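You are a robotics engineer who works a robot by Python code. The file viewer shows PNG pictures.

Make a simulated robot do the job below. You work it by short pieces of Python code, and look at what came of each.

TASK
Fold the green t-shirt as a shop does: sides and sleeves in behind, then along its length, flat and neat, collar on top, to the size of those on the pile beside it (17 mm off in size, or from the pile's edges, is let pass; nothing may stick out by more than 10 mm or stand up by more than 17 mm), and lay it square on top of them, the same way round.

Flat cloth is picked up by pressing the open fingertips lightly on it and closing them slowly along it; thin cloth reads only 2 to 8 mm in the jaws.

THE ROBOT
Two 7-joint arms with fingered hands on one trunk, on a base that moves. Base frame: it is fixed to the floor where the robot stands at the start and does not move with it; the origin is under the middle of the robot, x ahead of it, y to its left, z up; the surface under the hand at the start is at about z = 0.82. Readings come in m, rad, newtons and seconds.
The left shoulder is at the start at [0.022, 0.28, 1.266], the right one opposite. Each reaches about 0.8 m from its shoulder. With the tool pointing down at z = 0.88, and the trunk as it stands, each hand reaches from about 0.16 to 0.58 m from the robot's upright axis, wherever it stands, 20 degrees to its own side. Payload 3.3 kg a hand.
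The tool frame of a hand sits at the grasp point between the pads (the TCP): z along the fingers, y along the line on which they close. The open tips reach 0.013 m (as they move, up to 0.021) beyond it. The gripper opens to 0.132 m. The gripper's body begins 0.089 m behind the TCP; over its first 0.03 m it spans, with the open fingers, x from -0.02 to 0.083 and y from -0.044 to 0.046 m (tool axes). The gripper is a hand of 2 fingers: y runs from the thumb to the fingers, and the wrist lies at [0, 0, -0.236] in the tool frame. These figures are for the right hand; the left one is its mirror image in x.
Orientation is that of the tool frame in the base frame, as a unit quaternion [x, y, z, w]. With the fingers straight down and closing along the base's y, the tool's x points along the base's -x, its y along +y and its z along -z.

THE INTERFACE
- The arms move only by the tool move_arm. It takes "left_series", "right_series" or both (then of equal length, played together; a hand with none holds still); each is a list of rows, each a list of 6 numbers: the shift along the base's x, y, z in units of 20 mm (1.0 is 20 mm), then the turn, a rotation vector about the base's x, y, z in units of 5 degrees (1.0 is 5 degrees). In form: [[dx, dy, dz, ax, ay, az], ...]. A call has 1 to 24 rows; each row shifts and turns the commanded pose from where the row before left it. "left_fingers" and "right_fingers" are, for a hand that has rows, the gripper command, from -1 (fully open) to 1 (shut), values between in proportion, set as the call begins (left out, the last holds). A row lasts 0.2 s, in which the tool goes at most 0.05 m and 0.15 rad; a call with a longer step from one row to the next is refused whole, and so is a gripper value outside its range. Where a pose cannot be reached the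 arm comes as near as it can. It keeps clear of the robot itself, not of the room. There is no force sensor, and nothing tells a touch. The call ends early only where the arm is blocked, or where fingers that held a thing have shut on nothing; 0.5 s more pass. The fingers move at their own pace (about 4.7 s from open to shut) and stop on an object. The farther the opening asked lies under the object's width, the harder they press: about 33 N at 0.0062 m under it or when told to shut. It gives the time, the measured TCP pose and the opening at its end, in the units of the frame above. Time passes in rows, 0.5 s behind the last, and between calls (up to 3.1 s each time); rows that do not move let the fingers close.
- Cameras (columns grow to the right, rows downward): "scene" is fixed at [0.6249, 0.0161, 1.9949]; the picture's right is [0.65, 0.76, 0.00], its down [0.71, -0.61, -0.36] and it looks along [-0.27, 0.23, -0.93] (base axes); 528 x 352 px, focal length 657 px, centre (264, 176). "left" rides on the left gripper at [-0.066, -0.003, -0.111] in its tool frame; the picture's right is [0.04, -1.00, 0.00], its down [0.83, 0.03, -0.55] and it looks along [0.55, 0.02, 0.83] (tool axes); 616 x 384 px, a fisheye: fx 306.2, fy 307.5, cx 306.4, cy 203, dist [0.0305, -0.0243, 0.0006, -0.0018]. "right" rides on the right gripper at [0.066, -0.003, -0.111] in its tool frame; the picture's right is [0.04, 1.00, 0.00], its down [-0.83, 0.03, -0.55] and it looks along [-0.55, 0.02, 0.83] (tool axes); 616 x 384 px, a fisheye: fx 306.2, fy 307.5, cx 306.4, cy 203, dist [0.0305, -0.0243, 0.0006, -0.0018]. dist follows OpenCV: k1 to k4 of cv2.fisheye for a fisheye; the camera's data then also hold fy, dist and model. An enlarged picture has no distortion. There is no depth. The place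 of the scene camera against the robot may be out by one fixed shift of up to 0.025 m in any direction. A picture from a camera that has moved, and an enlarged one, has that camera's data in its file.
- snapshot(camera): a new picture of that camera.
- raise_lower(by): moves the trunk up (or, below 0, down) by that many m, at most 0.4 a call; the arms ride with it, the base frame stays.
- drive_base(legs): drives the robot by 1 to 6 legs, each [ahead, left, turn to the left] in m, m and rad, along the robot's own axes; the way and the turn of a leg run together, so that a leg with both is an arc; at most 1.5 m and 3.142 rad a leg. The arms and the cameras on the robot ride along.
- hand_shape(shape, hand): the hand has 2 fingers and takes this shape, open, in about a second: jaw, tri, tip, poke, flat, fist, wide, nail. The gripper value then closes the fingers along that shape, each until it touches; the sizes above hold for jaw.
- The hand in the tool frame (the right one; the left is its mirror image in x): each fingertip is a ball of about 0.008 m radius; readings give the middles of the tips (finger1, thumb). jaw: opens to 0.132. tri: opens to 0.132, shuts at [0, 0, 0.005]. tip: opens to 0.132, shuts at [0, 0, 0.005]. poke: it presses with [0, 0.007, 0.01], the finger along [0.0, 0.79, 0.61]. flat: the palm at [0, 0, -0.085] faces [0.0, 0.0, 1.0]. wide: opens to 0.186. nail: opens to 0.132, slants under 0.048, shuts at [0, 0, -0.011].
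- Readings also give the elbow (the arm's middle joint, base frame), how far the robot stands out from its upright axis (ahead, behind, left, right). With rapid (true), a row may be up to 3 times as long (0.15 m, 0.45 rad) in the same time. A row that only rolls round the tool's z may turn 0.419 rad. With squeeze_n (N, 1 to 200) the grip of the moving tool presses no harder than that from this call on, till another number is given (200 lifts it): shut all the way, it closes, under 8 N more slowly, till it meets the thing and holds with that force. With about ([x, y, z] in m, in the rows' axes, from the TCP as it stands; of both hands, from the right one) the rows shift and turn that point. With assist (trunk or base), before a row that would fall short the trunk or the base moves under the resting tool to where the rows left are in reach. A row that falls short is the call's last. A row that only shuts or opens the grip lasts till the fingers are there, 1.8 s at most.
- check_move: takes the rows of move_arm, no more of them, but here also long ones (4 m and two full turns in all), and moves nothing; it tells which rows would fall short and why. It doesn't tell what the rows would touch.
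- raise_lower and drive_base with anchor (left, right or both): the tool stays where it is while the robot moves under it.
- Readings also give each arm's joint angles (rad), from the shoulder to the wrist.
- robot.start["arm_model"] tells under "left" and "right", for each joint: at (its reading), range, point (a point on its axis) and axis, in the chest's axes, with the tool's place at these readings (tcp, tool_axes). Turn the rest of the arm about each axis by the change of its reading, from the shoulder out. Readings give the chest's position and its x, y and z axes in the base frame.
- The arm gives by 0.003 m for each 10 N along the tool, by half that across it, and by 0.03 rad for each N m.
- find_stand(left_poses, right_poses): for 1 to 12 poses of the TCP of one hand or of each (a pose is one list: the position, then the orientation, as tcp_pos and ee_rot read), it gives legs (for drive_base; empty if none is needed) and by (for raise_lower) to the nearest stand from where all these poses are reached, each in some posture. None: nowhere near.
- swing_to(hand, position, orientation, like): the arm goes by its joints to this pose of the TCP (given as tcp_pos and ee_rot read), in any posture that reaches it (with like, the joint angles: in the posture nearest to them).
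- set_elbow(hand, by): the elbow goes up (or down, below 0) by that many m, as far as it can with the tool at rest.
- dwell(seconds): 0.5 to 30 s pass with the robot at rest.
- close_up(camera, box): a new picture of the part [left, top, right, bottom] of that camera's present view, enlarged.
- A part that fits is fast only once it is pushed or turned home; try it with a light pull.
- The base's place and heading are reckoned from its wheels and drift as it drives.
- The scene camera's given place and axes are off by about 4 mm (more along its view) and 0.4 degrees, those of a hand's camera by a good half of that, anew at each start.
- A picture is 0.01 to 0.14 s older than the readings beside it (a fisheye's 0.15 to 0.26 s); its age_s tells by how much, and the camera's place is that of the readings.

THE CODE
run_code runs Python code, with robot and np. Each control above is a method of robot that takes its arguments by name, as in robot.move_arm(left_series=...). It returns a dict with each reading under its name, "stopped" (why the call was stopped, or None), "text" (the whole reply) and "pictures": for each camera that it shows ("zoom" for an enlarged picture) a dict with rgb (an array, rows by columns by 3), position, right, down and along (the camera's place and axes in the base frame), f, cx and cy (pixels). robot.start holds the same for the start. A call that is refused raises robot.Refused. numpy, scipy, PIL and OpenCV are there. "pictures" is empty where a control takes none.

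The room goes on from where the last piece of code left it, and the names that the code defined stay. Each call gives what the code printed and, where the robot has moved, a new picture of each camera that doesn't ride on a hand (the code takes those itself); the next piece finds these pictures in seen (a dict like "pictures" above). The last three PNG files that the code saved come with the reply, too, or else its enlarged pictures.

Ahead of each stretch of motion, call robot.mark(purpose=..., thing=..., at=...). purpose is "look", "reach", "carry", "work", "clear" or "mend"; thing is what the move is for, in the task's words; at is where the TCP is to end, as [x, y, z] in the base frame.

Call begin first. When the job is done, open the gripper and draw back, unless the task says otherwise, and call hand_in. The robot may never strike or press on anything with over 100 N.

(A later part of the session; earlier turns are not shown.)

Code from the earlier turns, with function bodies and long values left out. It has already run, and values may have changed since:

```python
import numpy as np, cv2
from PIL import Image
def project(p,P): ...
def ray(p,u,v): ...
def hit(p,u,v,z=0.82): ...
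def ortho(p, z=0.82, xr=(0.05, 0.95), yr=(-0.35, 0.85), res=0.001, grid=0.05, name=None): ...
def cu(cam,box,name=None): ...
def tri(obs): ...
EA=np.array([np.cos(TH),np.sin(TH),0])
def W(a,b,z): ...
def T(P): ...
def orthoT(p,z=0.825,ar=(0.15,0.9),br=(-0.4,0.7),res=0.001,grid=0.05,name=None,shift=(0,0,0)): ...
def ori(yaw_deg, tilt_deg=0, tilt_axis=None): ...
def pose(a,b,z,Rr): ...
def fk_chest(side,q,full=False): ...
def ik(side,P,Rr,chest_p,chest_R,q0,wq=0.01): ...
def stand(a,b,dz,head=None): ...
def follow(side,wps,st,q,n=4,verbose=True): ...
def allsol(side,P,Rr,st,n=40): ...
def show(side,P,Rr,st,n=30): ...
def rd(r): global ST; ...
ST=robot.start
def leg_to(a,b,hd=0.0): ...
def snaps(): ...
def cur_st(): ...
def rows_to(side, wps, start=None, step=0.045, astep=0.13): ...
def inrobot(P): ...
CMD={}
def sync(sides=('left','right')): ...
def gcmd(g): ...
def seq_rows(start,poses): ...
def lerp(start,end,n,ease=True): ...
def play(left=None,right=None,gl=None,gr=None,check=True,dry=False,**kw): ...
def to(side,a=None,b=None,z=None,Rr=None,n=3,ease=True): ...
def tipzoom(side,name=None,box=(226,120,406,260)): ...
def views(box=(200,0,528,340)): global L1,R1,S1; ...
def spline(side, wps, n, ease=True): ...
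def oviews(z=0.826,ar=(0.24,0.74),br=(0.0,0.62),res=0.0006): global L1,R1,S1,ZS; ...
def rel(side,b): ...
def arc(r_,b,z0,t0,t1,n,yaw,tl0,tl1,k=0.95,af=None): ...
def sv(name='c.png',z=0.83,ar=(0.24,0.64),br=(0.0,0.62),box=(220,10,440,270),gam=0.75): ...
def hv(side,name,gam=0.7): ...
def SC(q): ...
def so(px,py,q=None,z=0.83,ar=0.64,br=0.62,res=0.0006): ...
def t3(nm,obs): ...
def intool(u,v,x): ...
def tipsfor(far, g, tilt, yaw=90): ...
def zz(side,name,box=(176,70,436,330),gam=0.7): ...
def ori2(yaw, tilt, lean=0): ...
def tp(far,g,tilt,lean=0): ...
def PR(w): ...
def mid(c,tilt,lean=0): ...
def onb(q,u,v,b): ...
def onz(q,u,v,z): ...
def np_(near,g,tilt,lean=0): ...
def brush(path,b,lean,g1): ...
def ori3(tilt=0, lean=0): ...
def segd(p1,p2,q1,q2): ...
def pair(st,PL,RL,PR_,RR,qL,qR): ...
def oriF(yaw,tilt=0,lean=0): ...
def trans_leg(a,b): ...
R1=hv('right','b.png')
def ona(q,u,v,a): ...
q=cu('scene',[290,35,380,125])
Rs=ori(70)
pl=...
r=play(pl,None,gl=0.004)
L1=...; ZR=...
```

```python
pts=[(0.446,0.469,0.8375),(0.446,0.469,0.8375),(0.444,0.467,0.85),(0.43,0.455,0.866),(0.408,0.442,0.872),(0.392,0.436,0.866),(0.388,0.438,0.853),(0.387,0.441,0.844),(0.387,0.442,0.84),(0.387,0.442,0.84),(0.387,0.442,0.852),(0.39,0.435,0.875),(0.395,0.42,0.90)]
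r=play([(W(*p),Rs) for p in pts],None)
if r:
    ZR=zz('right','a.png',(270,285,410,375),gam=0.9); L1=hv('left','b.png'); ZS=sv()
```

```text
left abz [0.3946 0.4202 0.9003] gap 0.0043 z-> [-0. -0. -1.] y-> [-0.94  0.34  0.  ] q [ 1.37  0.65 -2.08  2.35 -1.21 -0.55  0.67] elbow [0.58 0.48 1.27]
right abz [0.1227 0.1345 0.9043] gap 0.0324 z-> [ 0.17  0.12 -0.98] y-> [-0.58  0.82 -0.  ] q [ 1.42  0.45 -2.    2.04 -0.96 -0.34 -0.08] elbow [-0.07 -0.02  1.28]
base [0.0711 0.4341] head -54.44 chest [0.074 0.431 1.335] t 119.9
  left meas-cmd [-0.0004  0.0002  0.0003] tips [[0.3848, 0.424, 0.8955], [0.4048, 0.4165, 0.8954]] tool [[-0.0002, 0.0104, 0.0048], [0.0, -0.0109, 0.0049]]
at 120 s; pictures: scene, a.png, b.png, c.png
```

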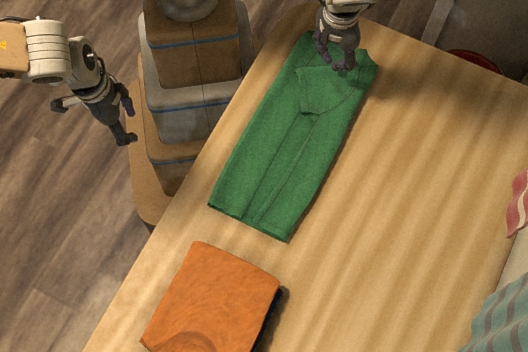

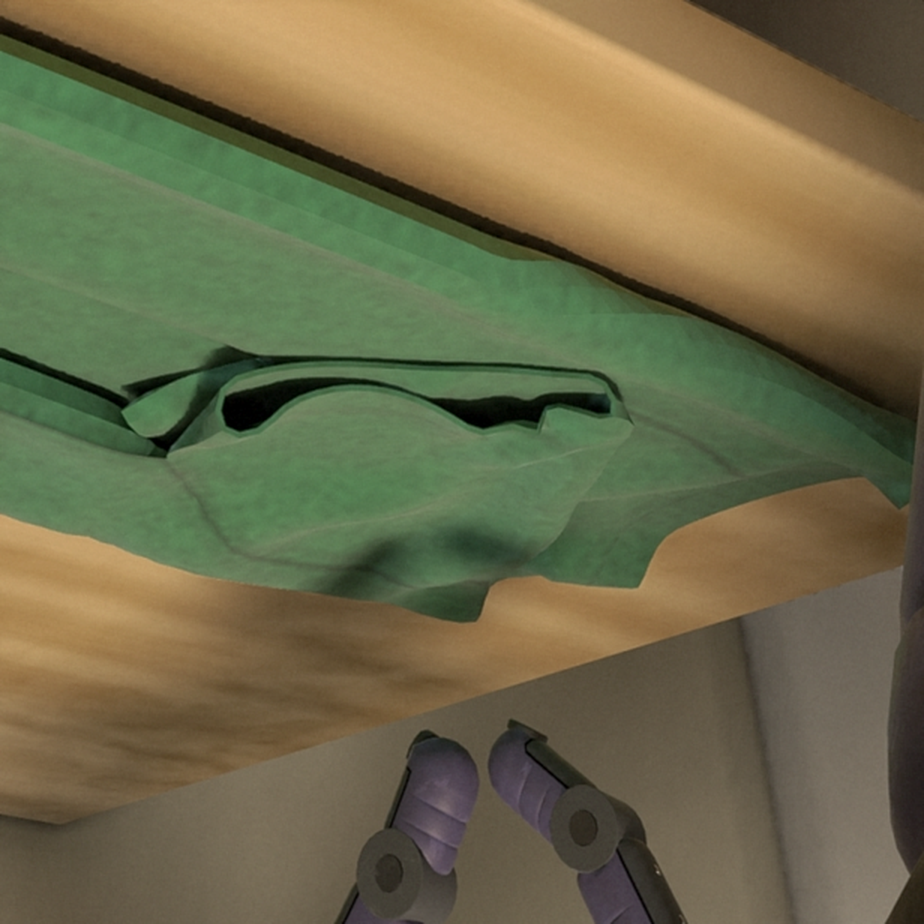

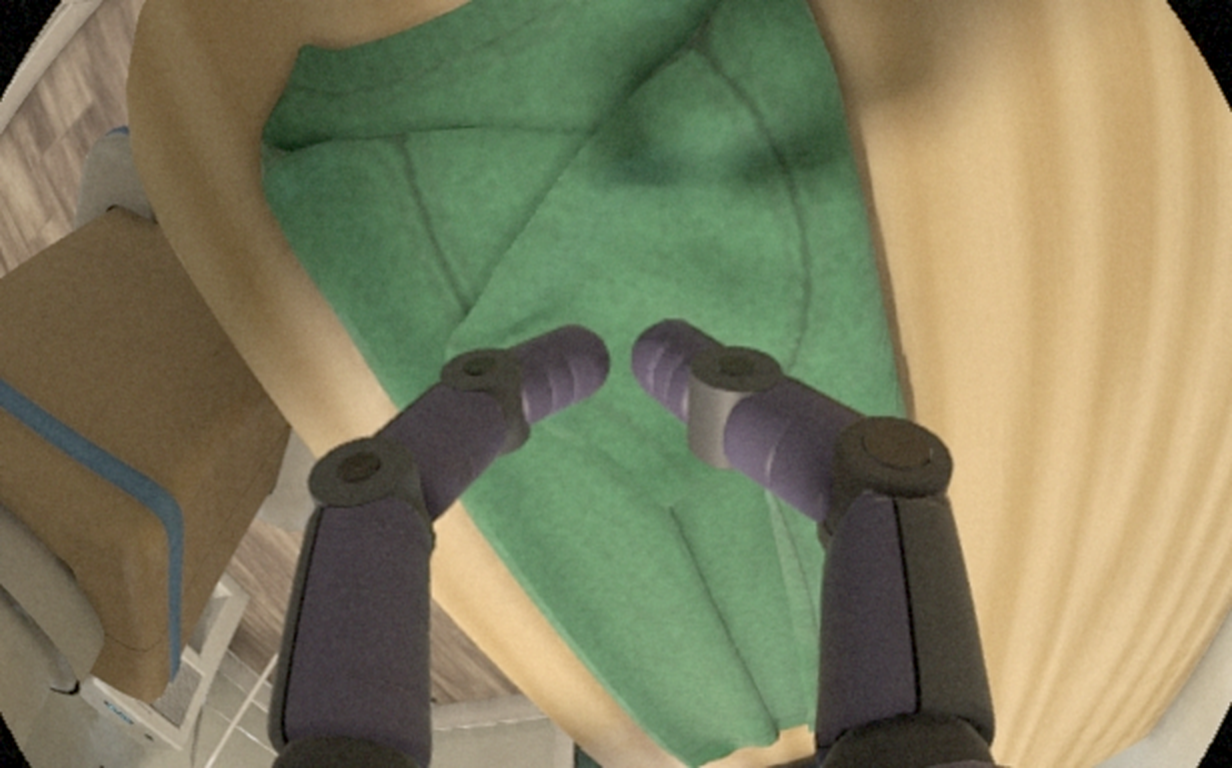

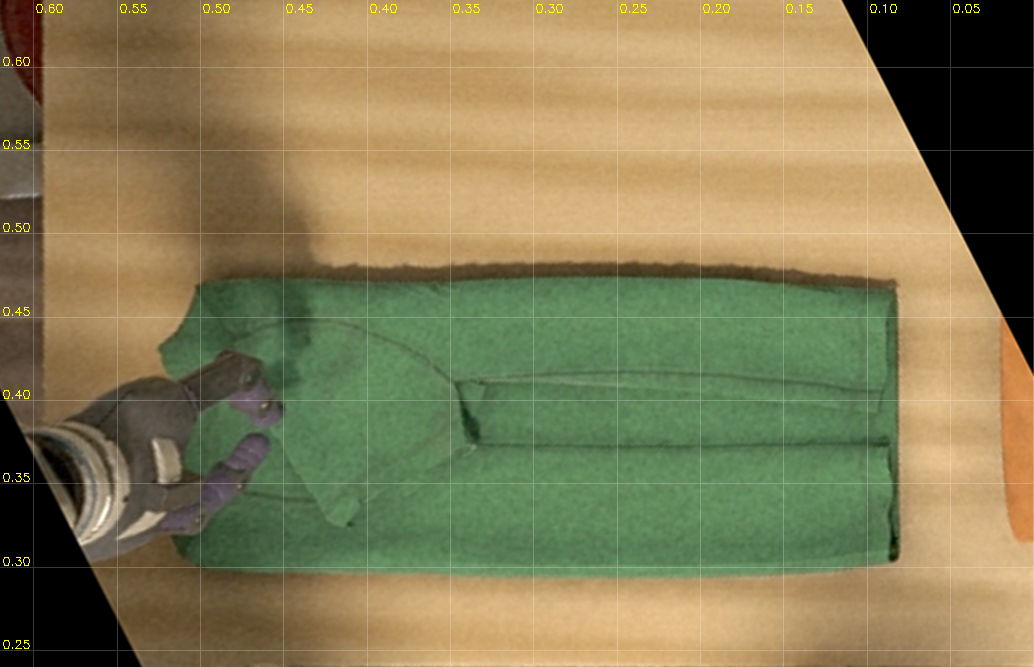

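```python
robot.mark(purpose='reach',thing='green t-shirt, hem corners',at=list(W(0.447,0.109,0.84)))
RLh=oriF(0,-5); RRh=oriF(0,-15)
pl=spline('left',[(0.43,0.28,0.96,oriF(35,-3)),(0.447,0.112,0.995,RLh)],14)
pr=spline('right',[(0.22,0.12,0.96,oriF(18,-12,4)),(0.325,0.112,0.995,RRh)],14)
r=play(pl,pr,0.028,0.028)
if r and not r['stopped']:
    r=rd(robot.raise_lower(by=-0.12))
    for s in CMD: CMD[s]=(CMD[s][0]+[0,0,-0.12],CMD[s][1])
    print([ (T(ST[s+'_tcp_pos'])-T(CMD[s][0])).round(4) for s in CMD])
    L1,R1,S1=snaps()
    for q,n in((L1,'a.png'),(R1,'b.png')): orthoT(q,z=0.826,ar=(0.26,0.54),br=(-0.1,0.3),res=0.0004,grid=0.02,name=n)
```

```text
left abz [0.4473 0.1122 0.9951] gap 0.0278 z-> [ 0.08 -0.   -1.  ] y-> [ 0.  1. -0.] q [ 1.74 -0.12 -2.2   1.   -1.13  0.39 -1.03] elbow [0.43 0.32 1.36]
right abz [0.3252 0.1121 0.9948] gap 0.0283 z-> [ 0.26 -0.   -0.97] y-> [-0.    1.   -0.01] q [ 1.58 -0.06 -1.76  1.38 -1.16 -0.1   0.48] elbow [0.06 0.05 1.33]
base [0.0711 0.4341] head -54.44 chest [0.075 0.429 1.334] t 123.8
  left meas-cmd [0.0003 0.0002 0.0001] tips [[0.4478, 0.1345, 0.9895], [0.4476, 0.089, 0.99]] tool [[0.0001, 0.0223, 0.0055], [0.0001, -0.0232, 0.0052]]
  right meas-cmd [ 0.0002  0.0001 -0.0002] tips [[0.3269, 0.1333, 0.9896], [0.3271, 0.0901, 0.9897]] tool [[-0.0003, 0.0213, 0.0054], [-0.0004, -0.0219, 0.0055]]
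left abz [0.4467 0.1122 0.876 ] gap 0.0278 z-> [ 0.09 -0.   -1.  ] y-> [ 0.  1. -0.] q [ 1.71 -0.1  -2.08  0.97 -1.23  0.3  -1.1 ] elbow [0.44 0.31 1.24]
right abz [0.3244 0.112  0.8758] gap 0.0283 z-> [ 0.26 -0.   -0.97] y-> [-0.    1.   -0.01] q [ 1.45 -0.04 -1.52  1.34 -1.35 -0.27  0.38] elbow [0.06 0.04 1.18]
base [0.0711 0.4341] head -54.44 chest [0.076 0.427 1.215] t 125.9
[array([-0.0003,  0.0002,  0.001 ]), array([-0.0006, -0.    ,  0.0008])]
at 126 s; pictures: scene, a.png, b.png
```

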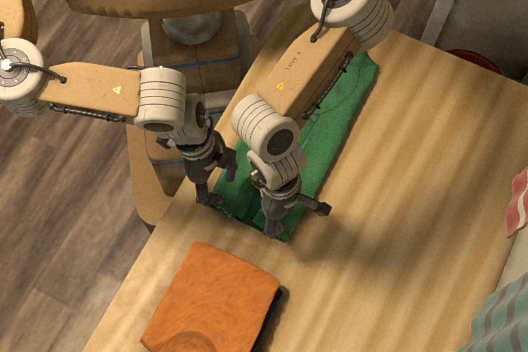

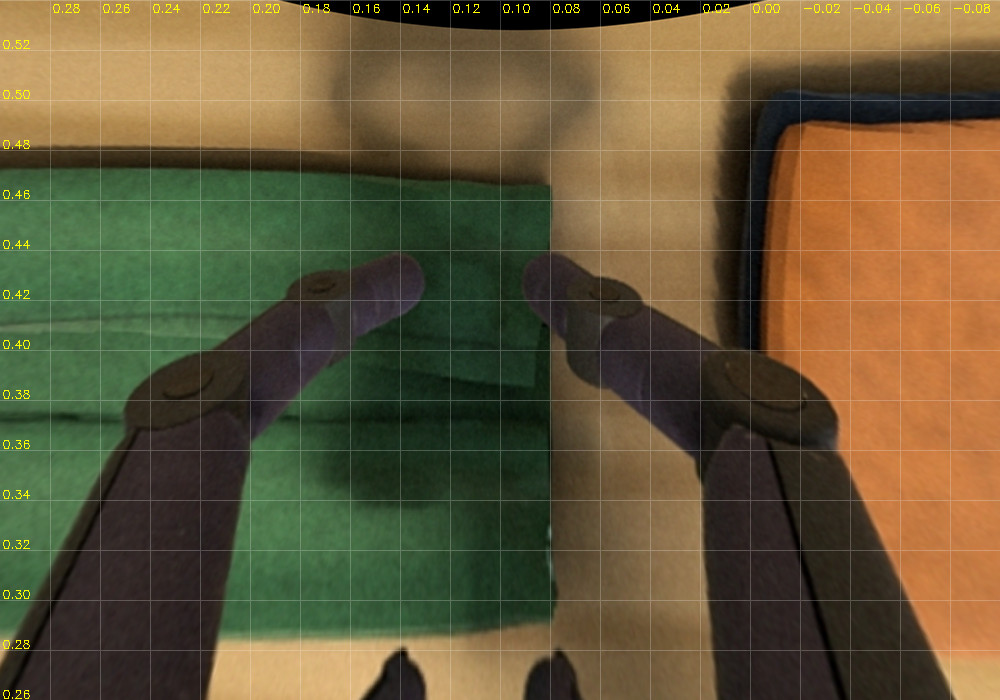

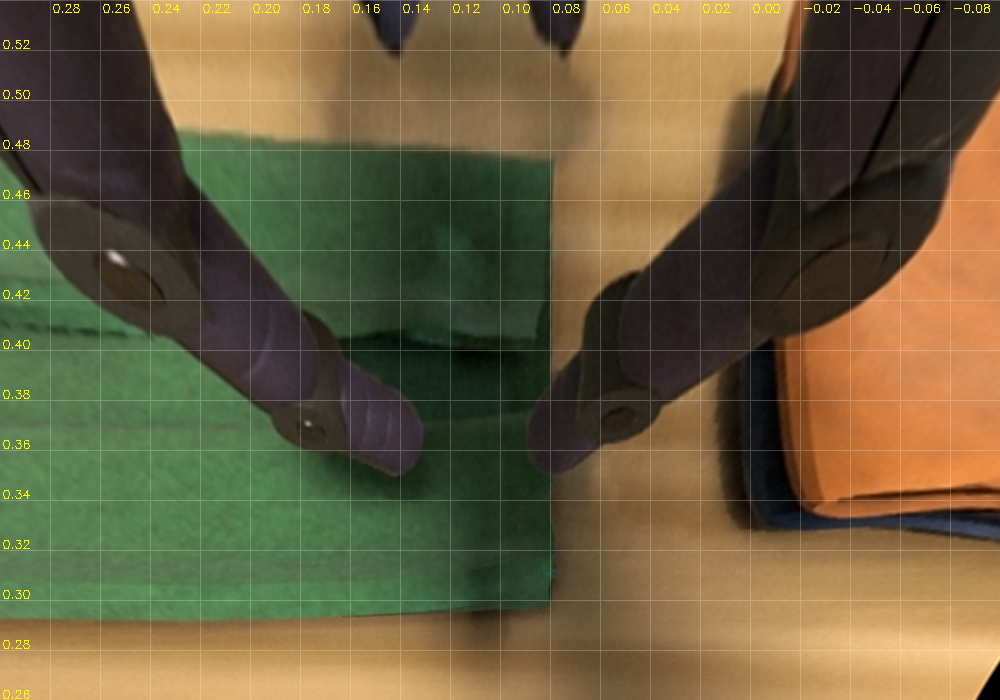

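```python
r=play(to('left',a=0.445,b=0.107,z=0.8335,n=5),to('right',a=0.319,b=0.107,z=0.8335,n=5))
robot.mark(purpose='work',thing='green t-shirt, pinch the hem corners',at=list(W(0.445,0.118,0.834)))
pl=to('left',b=0.118,n=5,ease=False); pl+=[pl[-1]]*3
pr=to('right',b=0.118,n=5,ease=False); pr+=[pr[-1]]*3
r=play(pl,pr,0.0,0.0)
ZL=zz('left','a.png',gam=0.8);ZR=zz('right','b.png',gam=0.8)
```

```text
left abz [0.4452 0.1072 0.8373] gap 0.0288 z-> [ 0.09 -0.   -1.  ] y-> [ 0.  1. -0.] q [ 1.61 -0.16 -2.15  0.83 -1.17  0.31 -1.14] elbow [0.42 0.31 1.21]
right abz [0.3199 0.1074 0.8375] gap 0.0295 z-> [ 0.26 -0.   -0.97] y-> [-0.  1. -0.] q [ 1.41 -0.02 -1.64  1.32 -1.21 -0.26  0.34] elbow [0.05 0.04 1.16]
base [0.0711 0.4341] head -54.44 chest [0.075 0.428 1.215] t 127.6
  left meas-cmd [0.0002 0.0002 0.0038] tips [[0.4456, 0.1295, 0.8317], [0.4451, 0.0848, 0.8334]] tool [[0.0001, 0.0223, 0.0055], [0.0004, -0.0224, 0.0039]]
  right meas-cmd [0.0009 0.0004 0.004 ] tips [[0.3209, 0.1292, 0.8315], [0.3206, 0.0852, 0.8337]] tool [[0.0005, 0.0218, 0.006], [0.0004, -0.0222, 0.0039]]
left abz [0.4445 0.1166 0.8372] gap 0.0031 z-> [ 0.09 -0.01 -1.  ] y-> [ 0.    1.   -0.01] q [ 1.63 -0.1  -2.1   0.95 -1.18  0.25 -1.09] elbow [0.44 0.31 1.21]
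right abz [0.3194 0.1171 0.8372] gap 0.0048 z-> [ 0.26 -0.   -0.96] y-> [-0.  1. -0.] q [ 1.4  -0.04 -1.64  1.34 -1.22 -0.28  0.37] elbow [0.06 0.04 1.16]
base [0.0711 0.4341] head -54.44 chest [0.075 0.427 1.214] t 129.7
  left meas-cmd [-0.0005 -0.0014  0.0037] tips [[0.445, 0.1226, 0.8332], [0.4451, 0.1058, 0.8332]] tool [[-0.0002, 0.0061, 0.004], [-0.0003, -0.0107, 0.0041]]
  right meas-cmd [ 0.0004 -0.0009  0.0037] tips [[0.3199, 0.1216, 0.8332], [0.3201, 0.106, 0.8349]] tool [[0.0006, 0.0046, 0.004], [-0.0001, -0.0111, 0.0024]]
at 131 s; pictures: scene, a.png, b.png
```

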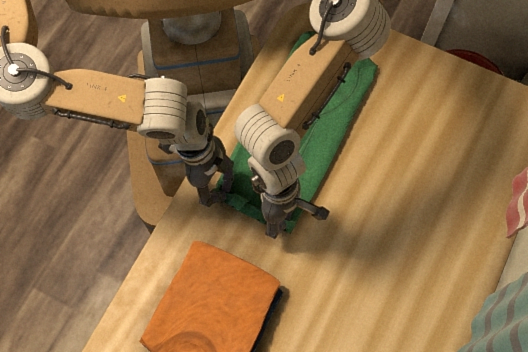

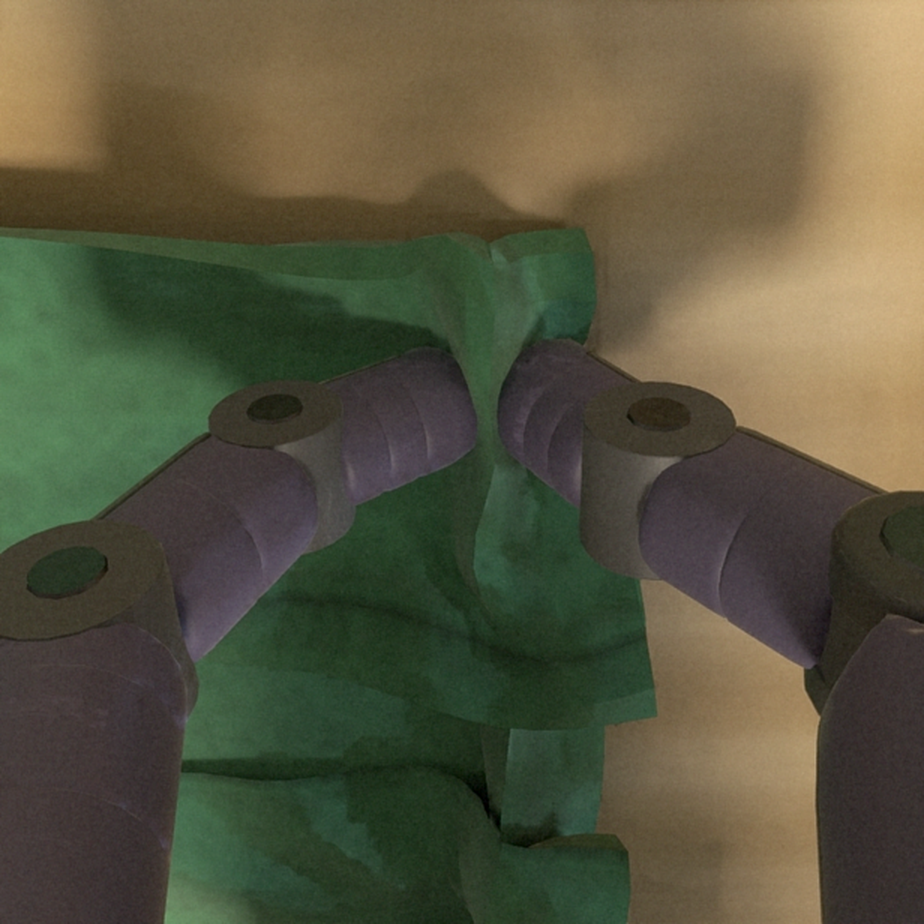

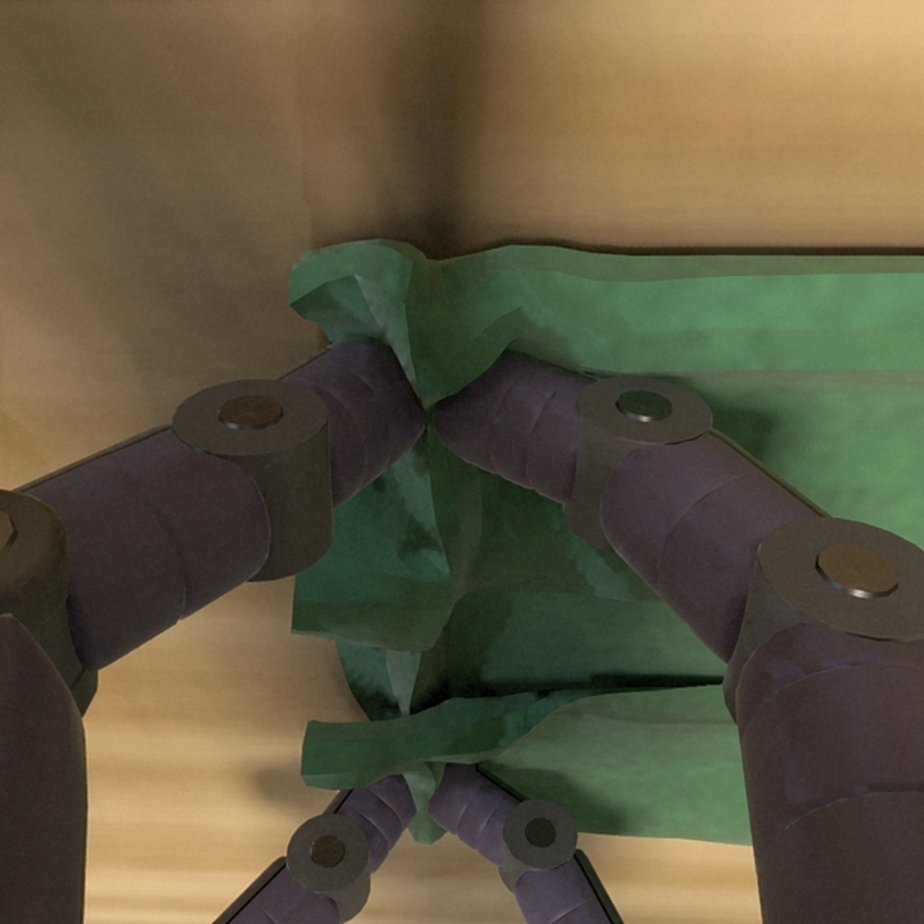

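```python
robot.mark(purpose='work',thing='green t-shirt, fold along its length, hem to collar',at=list(W(0.445,0.485,0.855)))
pl=spline('left',[(0.446,0.135,0.875,RLh),(0.447,0.178,0.925,RLh)],8)
pr=spline('right',[(0.319,0.135,0.875,RRh),(0.319,0.178,0.925,RRh)],8)
r=play(pl,pr)
if r:
    L1=hv('left','a.png',0.85);R1=hv('right','b.png',0.85); ZS=sv(gam=0.9)
```

```text
left abz [0.4468 0.1778 0.9249] gap 0.0036 z-> [ 0.08 -0.   -1.  ] y-> [ 0.  1. -0.] q [ 1.91  0.16 -2.02  1.54 -1.23  0.26 -0.83] elbow [0.49 0.36 1.29]
right abz [0.3188 0.1783 0.9246] gap 0.0046 z-> [ 0.26  0.   -0.97] y-> [-0.  1.  0.] q [ 1.73 -0.14 -1.7   1.59 -1.24 -0.06  0.79] elbow [0.08 0.06 1.25]
base [0.0711 0.4341] head -54.44 chest [0.077 0.428 1.214] t 134.5
  left meas-cmd [-0.0002 -0.0002 -0.0001] tips [[0.4473, 0.1839, 0.9209], [0.4474, 0.1671, 0.9209]] tool [[-0.0002, 0.0061, 0.004], [-0.0003, -0.0107, 0.0041]]
  right meas-cmd [-0.0002  0.0003 -0.0004] tips [[0.3192, 0.1829, 0.9206], [0.3195, 0.1672, 0.9223]] tool [[0.0006, 0.0046, 0.004], [-0.0001, -0.0111, 0.0024]]
at 135 s; pictures: scene, a.png, b.png, c.png
```

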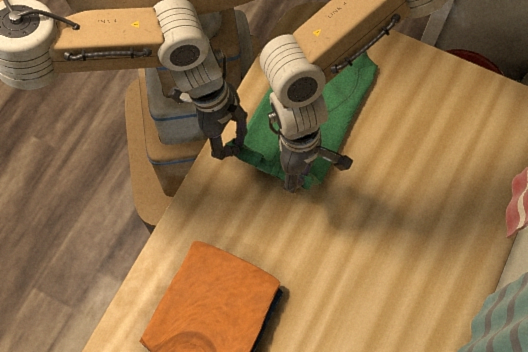

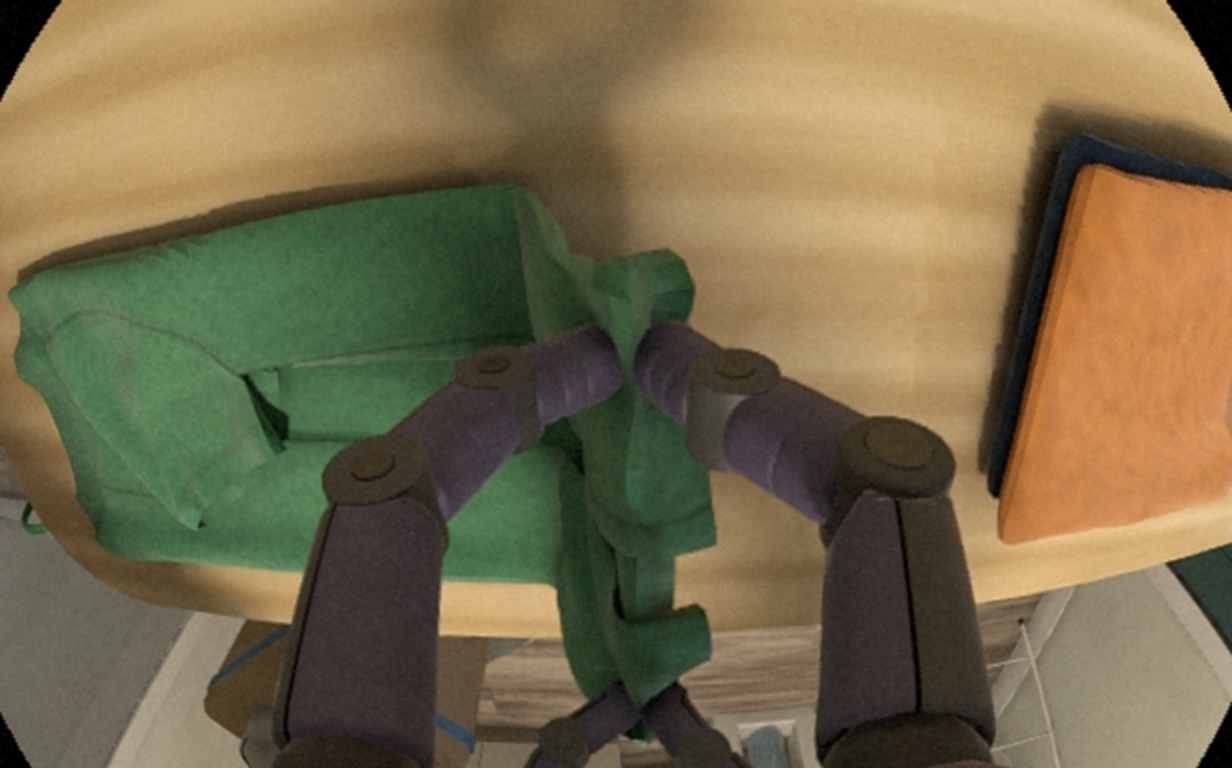

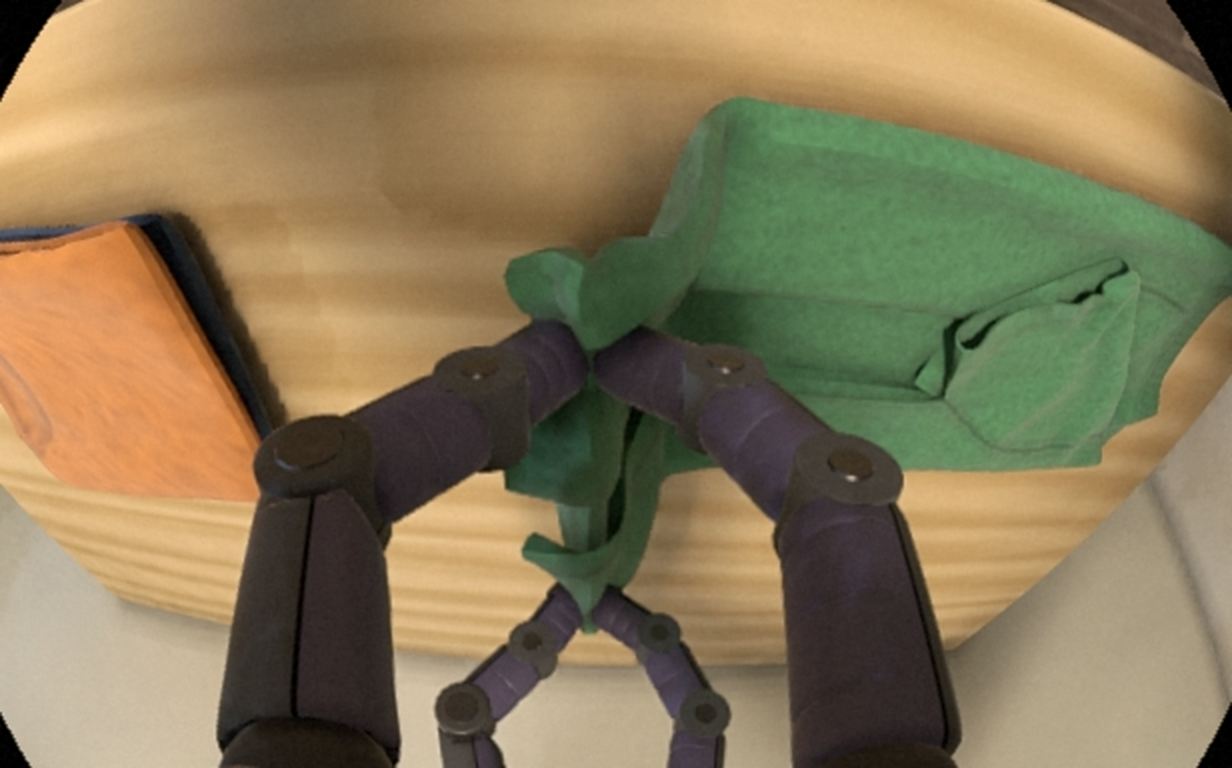

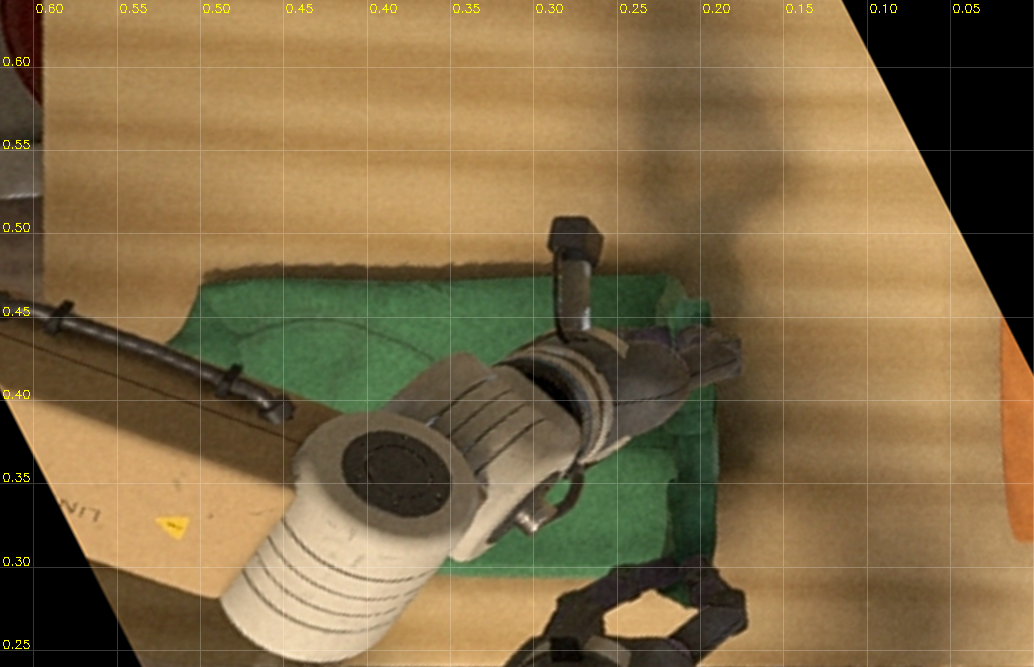

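```python
pl=spline('left',[(0.447,0.222,0.975,RLh),(0.447,0.268,1.008,RLh)],8)
pr=spline('right',[(0.319,0.222,0.975,RRh),(0.319,0.268,1.008,RRh)],8)
r=play(pl,pr)
def base_ab(): 
    x,y,h=ST['robot x, y, heading']; return T([x,y,0])[:2]
if r and not r['stopped']:
    a0,b0=base_ab()
    r=rd(robot.drive_base(legs=[trans_leg(0.07,b0+0.085)]))
    if not r['stopped']:
        a0,b0=base_ab()
        r=rd(robot.drive_base(legs=[trans_leg(0.07,b0+0.16)],anchor='both'))
    sync()
    L1=hv('left','a.png',0.85);R1=hv('right','b.png',0.85); ZS=sv(gam=0.9)
```

```text
right hand would fall short: row 7, 8 (row 7: the arm would meet the robot's body; short by 0.007 m and 0.0 rad; the last pose is in reach with the trunk moved by -0.1 m; with assist the robot looks for a place from which the rows are in reach)
left fingertips at the last pose, as now bent (base frame): [[0.31, 0.423, 1.004], [0.316, 0.409, 1.004]]
right fingertips at the last pose, as now bent (base frame): [[0.193, 0.374, 1.004], [0.198, 0.359, 1.005]]
at 135 s; pictures: scene
```

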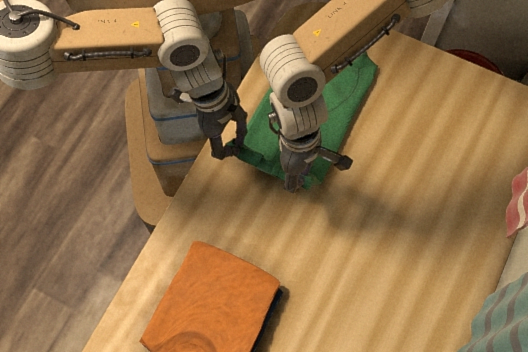

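```python
for db,ln in((0.21,0),(0.19,0),(0.17,0),(0.15,0),(0.23,-10),(0.21,-10),(0.19,-10)):
    b=0.434-db
    print(db,ln,end=' ')
    c=robot.check_move(left_series=seq_rows(CMD['left'],lerp(CMD['left'],(W(0.447,b,0.85),oriF(0,-5,ln)),6)),right_series=seq_rows(CMD['right'],lerp(CMD['right'],(W(0.319,b,0.85),oriF(0,-15,ln)),6)))
    print(c['text'].split('\n')[0][:170])
```

```text
0.21 0 every row is in reach
0.19 0 every row is in reach
0.17 0 right hand would fall short: row 5, 6 (row 5: the arm would meet the robot's body; short by 0.006 m and 0.0 rad; no clear posture reaches the last pose from here; it does
0.15 0 right hand would fall short: row 4, 5, 6 (row 4: the arm would meet the robot's body; short by 0.003 m and 0.0 rad; no clear posture reaches the last pose from here; it d
0.23 -10 every row is in reach
0.21 -10 right hand would fall short: row 5, 6 (row 5: the arm would meet the robot's body; short by 0.015 m and 0.035 rad; no clear posture reaches the last pose from here; it do
0.19 -10 right hand would fall short: row 4, 5, 6 (row 4: the arm would meet the robot's body; short by 0.01 m and 0.017 rad; no clear posture reaches the last pose from here; it
at 135 s; pictures: scene
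```

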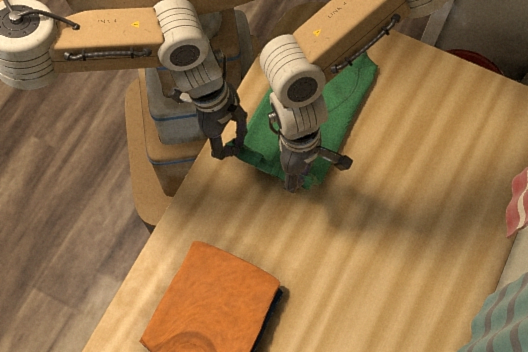

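```python
pl=spline('left',[(0.447,0.205,0.968,RLh),(0.447,0.228,1.003,RLh)],7)
pr=spline('right',[(0.319,0.205,0.968,RRh),(0.319,0.228,1.003,RRh)],7)
r=play(pl,pr)
if r and not r['stopped']:
    a0,b0=base_ab()
    r=rd(robot.drive_base(legs=[trans_leg(0.07,b0+0.115)]))
    if not r['stopped']:
        a0,b0=base_ab()
        r=rd(robot.drive_base(legs=[trans_leg(0.07,b0+0.13)],anchor='both'))
    sync()
    L1=hv('left','a.png',0.85);R1=hv('right','b.png',0.85); ZS=sv(gam=0.9)
```

```text
left abz [0.4472 0.2288 1.0026] gap 0.0036 z-> [ 0.08 -0.01 -1.  ] y-> [ 0.    1.   -0.01] q [ 2.18  0.29 -2.04  1.85 -1.22  0.4  -0.7 ] elbow [0.5  0.41 1.36]
right abz [0.3196 0.229  1.0026] gap 0.0046 z-> [ 0.26  0.   -0.97] y-> [-0.  1.  0.] q [ 2.   -0.24 -1.64  1.66 -1.21  0.17  1.01] elbow [0.08 0.1  1.32]
base [0.0711 0.4341] head -54.44 chest [0.077 0.429 1.215] t 136.5
  left meas-cmd [ 0.0002  0.0008 -0.0004] tips [[0.4477, 0.2349, 0.9986], [0.4478, 0.2181, 0.9986]] tool [[-0.0002, 0.0061, 0.004], [-0.0003, -0.0107, 0.0041]]
  right meas-cmd [ 0.0006  0.001  -0.0004] tips [[0.3201, 0.2337, 0.9986], [0.3204, 0.218, 1.0003]] tool [[0.0006, 0.0046, 0.004], [-0.0001, -0.0111, 0.0024]]
left abz [0.4465 0.3423 1.0031] gap 0.0036 z-> [ 0.08 -0.   -1.  ] y-> [ 0.  1. -0.] q [ 2.18  0.29 -2.04  1.85 -1.22  0.41 -0.7 ] elbow [0.5  0.53 1.36]
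right abz [0.3188 0.3423 1.0023] gap 0.0046 z-> [ 0.26  0.   -0.97] y-> [-0.  1.  0.] q [ 2.   -0.24 -1.64  1.66 -1.21  0.16  1.01] elbow [0.08 0.21 1.32]
base [0.0732 0.5489] head -54.5 chest [0.076 0.542 1.215] t 138.5
left abz [0.445  0.3405 1.0031] gap 0.0036 z-> [ 0.08 -0.   -1.  ] y-> [ 0.  1. -0.] q [ 2.05 -0.2  -2.3   0.94 -1.2   0.76 -1.08] elbow [0.4  0.56 1.32]
right abz [0.3172 0.3413 1.0026] gap 0.0046 z-> [ 0.26  0.   -0.97] y-> [-0.  1.  0.] q [ 1.97 -0.02 -1.78  1.47 -1.16  0.25  0.61] elbow [0.04 0.29 1.32]
base [0.0638 0.6749] head -54.21 chest [0.071 0.67  1.215] t 141.9
at 142 s; pictures: scene, a.png, b.png, c.png
```

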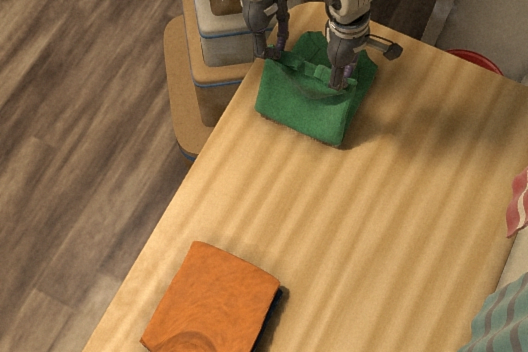

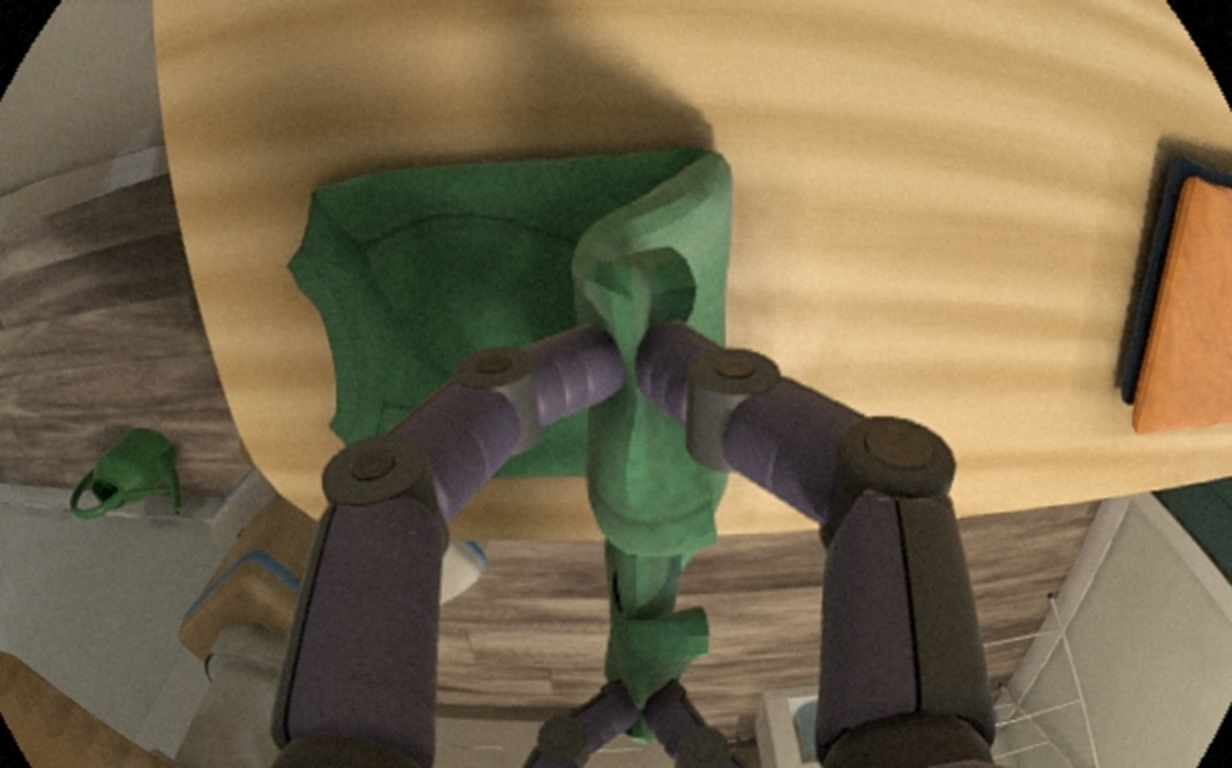

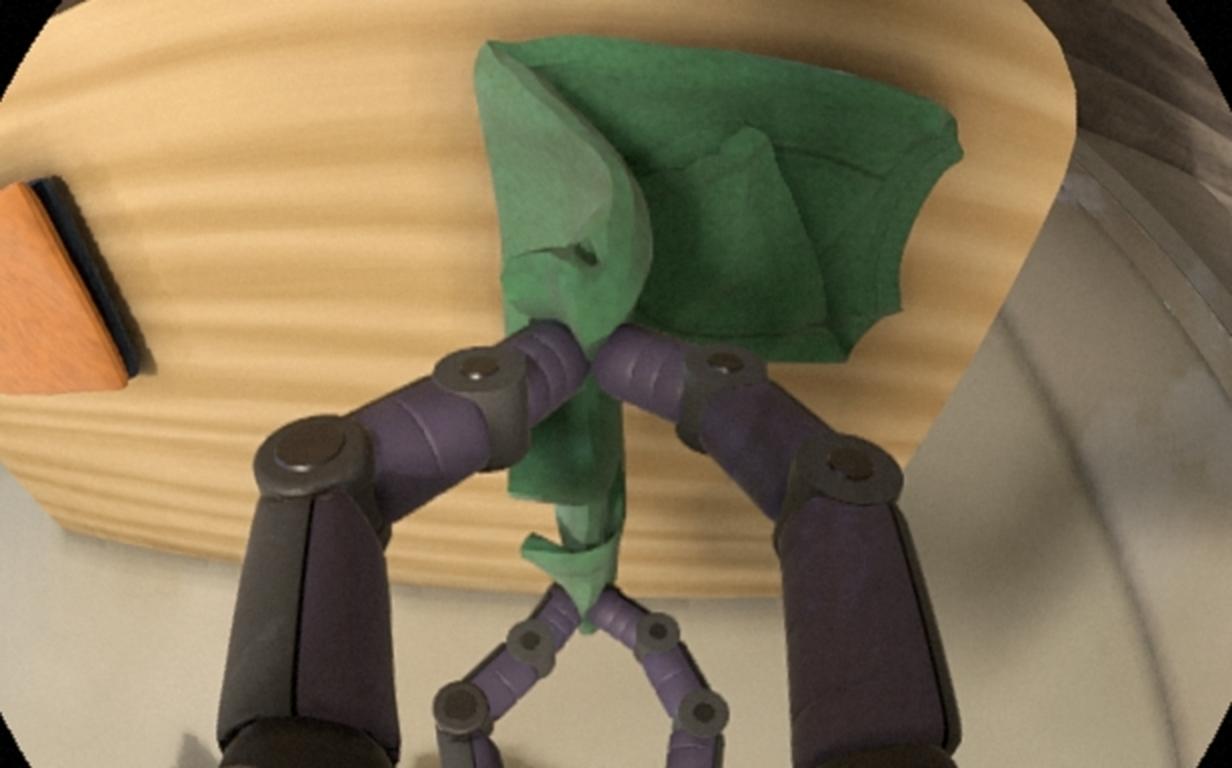

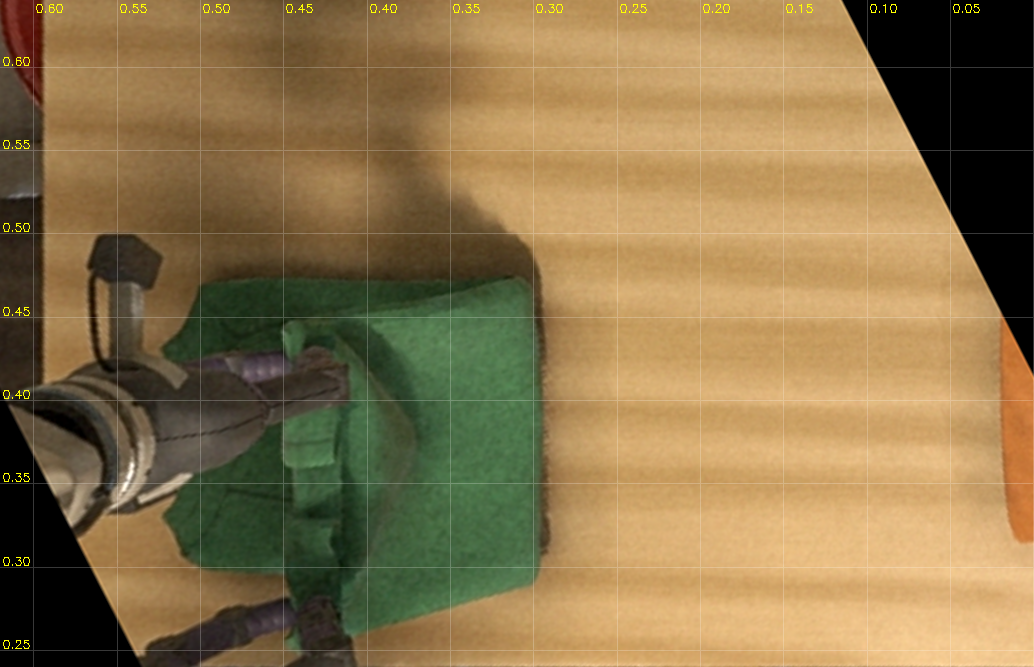

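```python
path=[(0.385,0.972),(0.42,0.928),(0.443,0.89),(0.453,0.868)]
pl=spline('left',[(0.447,b,z,RLh) for b,z in path],12)
pr=spline('right',[(0.319,b,z,RRh) for b,z in path],12)
r=play(pl,pr)
if r:
    L1=hv('left','a.png',0.85);R1=hv('right','b.png',0.85); ZS=sv(gam=0.9)
```

```text
left abz [0.4473 0.4541 0.8676] gap 0.0036 z-> [ 0.08 -0.   -1.  ] y-> [ 0.  1. -0.] q [ 1.84  0.21 -2.15  1.69 -1.08  0.12 -0.75] elbow [0.5  0.61 1.27]
right abz [0.3194 0.4534 0.8682] gap 0.0046 z-> [ 0.26  0.   -0.97] y-> [-0.  1. -0.] q [ 1.67 -0.26 -1.88  1.54 -1.07 -0.11  0.86] elbow [0.09 0.33 1.23]
base [0.0637 0.6748] head -54.21 chest [0.072 0.67  1.215] t 144.8
  left meas-cmd [ 0.0003  0.0011 -0.0004] tips [[0.4478, 0.4602, 0.8636], [0.4479, 0.4434, 0.8636]] tool [[-0.0002, 0.0061, 0.004], [-0.0003, -0.0107, 0.0041]]
  right meas-cmd [0.0004 0.0004 0.0002] tips [[0.3199, 0.458, 0.8642], [0.3202, 0.4423, 0.8659]] tool [[0.0006, 0.0046, 0.004], [-0.0001, -0.0111, 0.0024]]
at 145 s; pictures: scene, a.png, b.png, c.png
```

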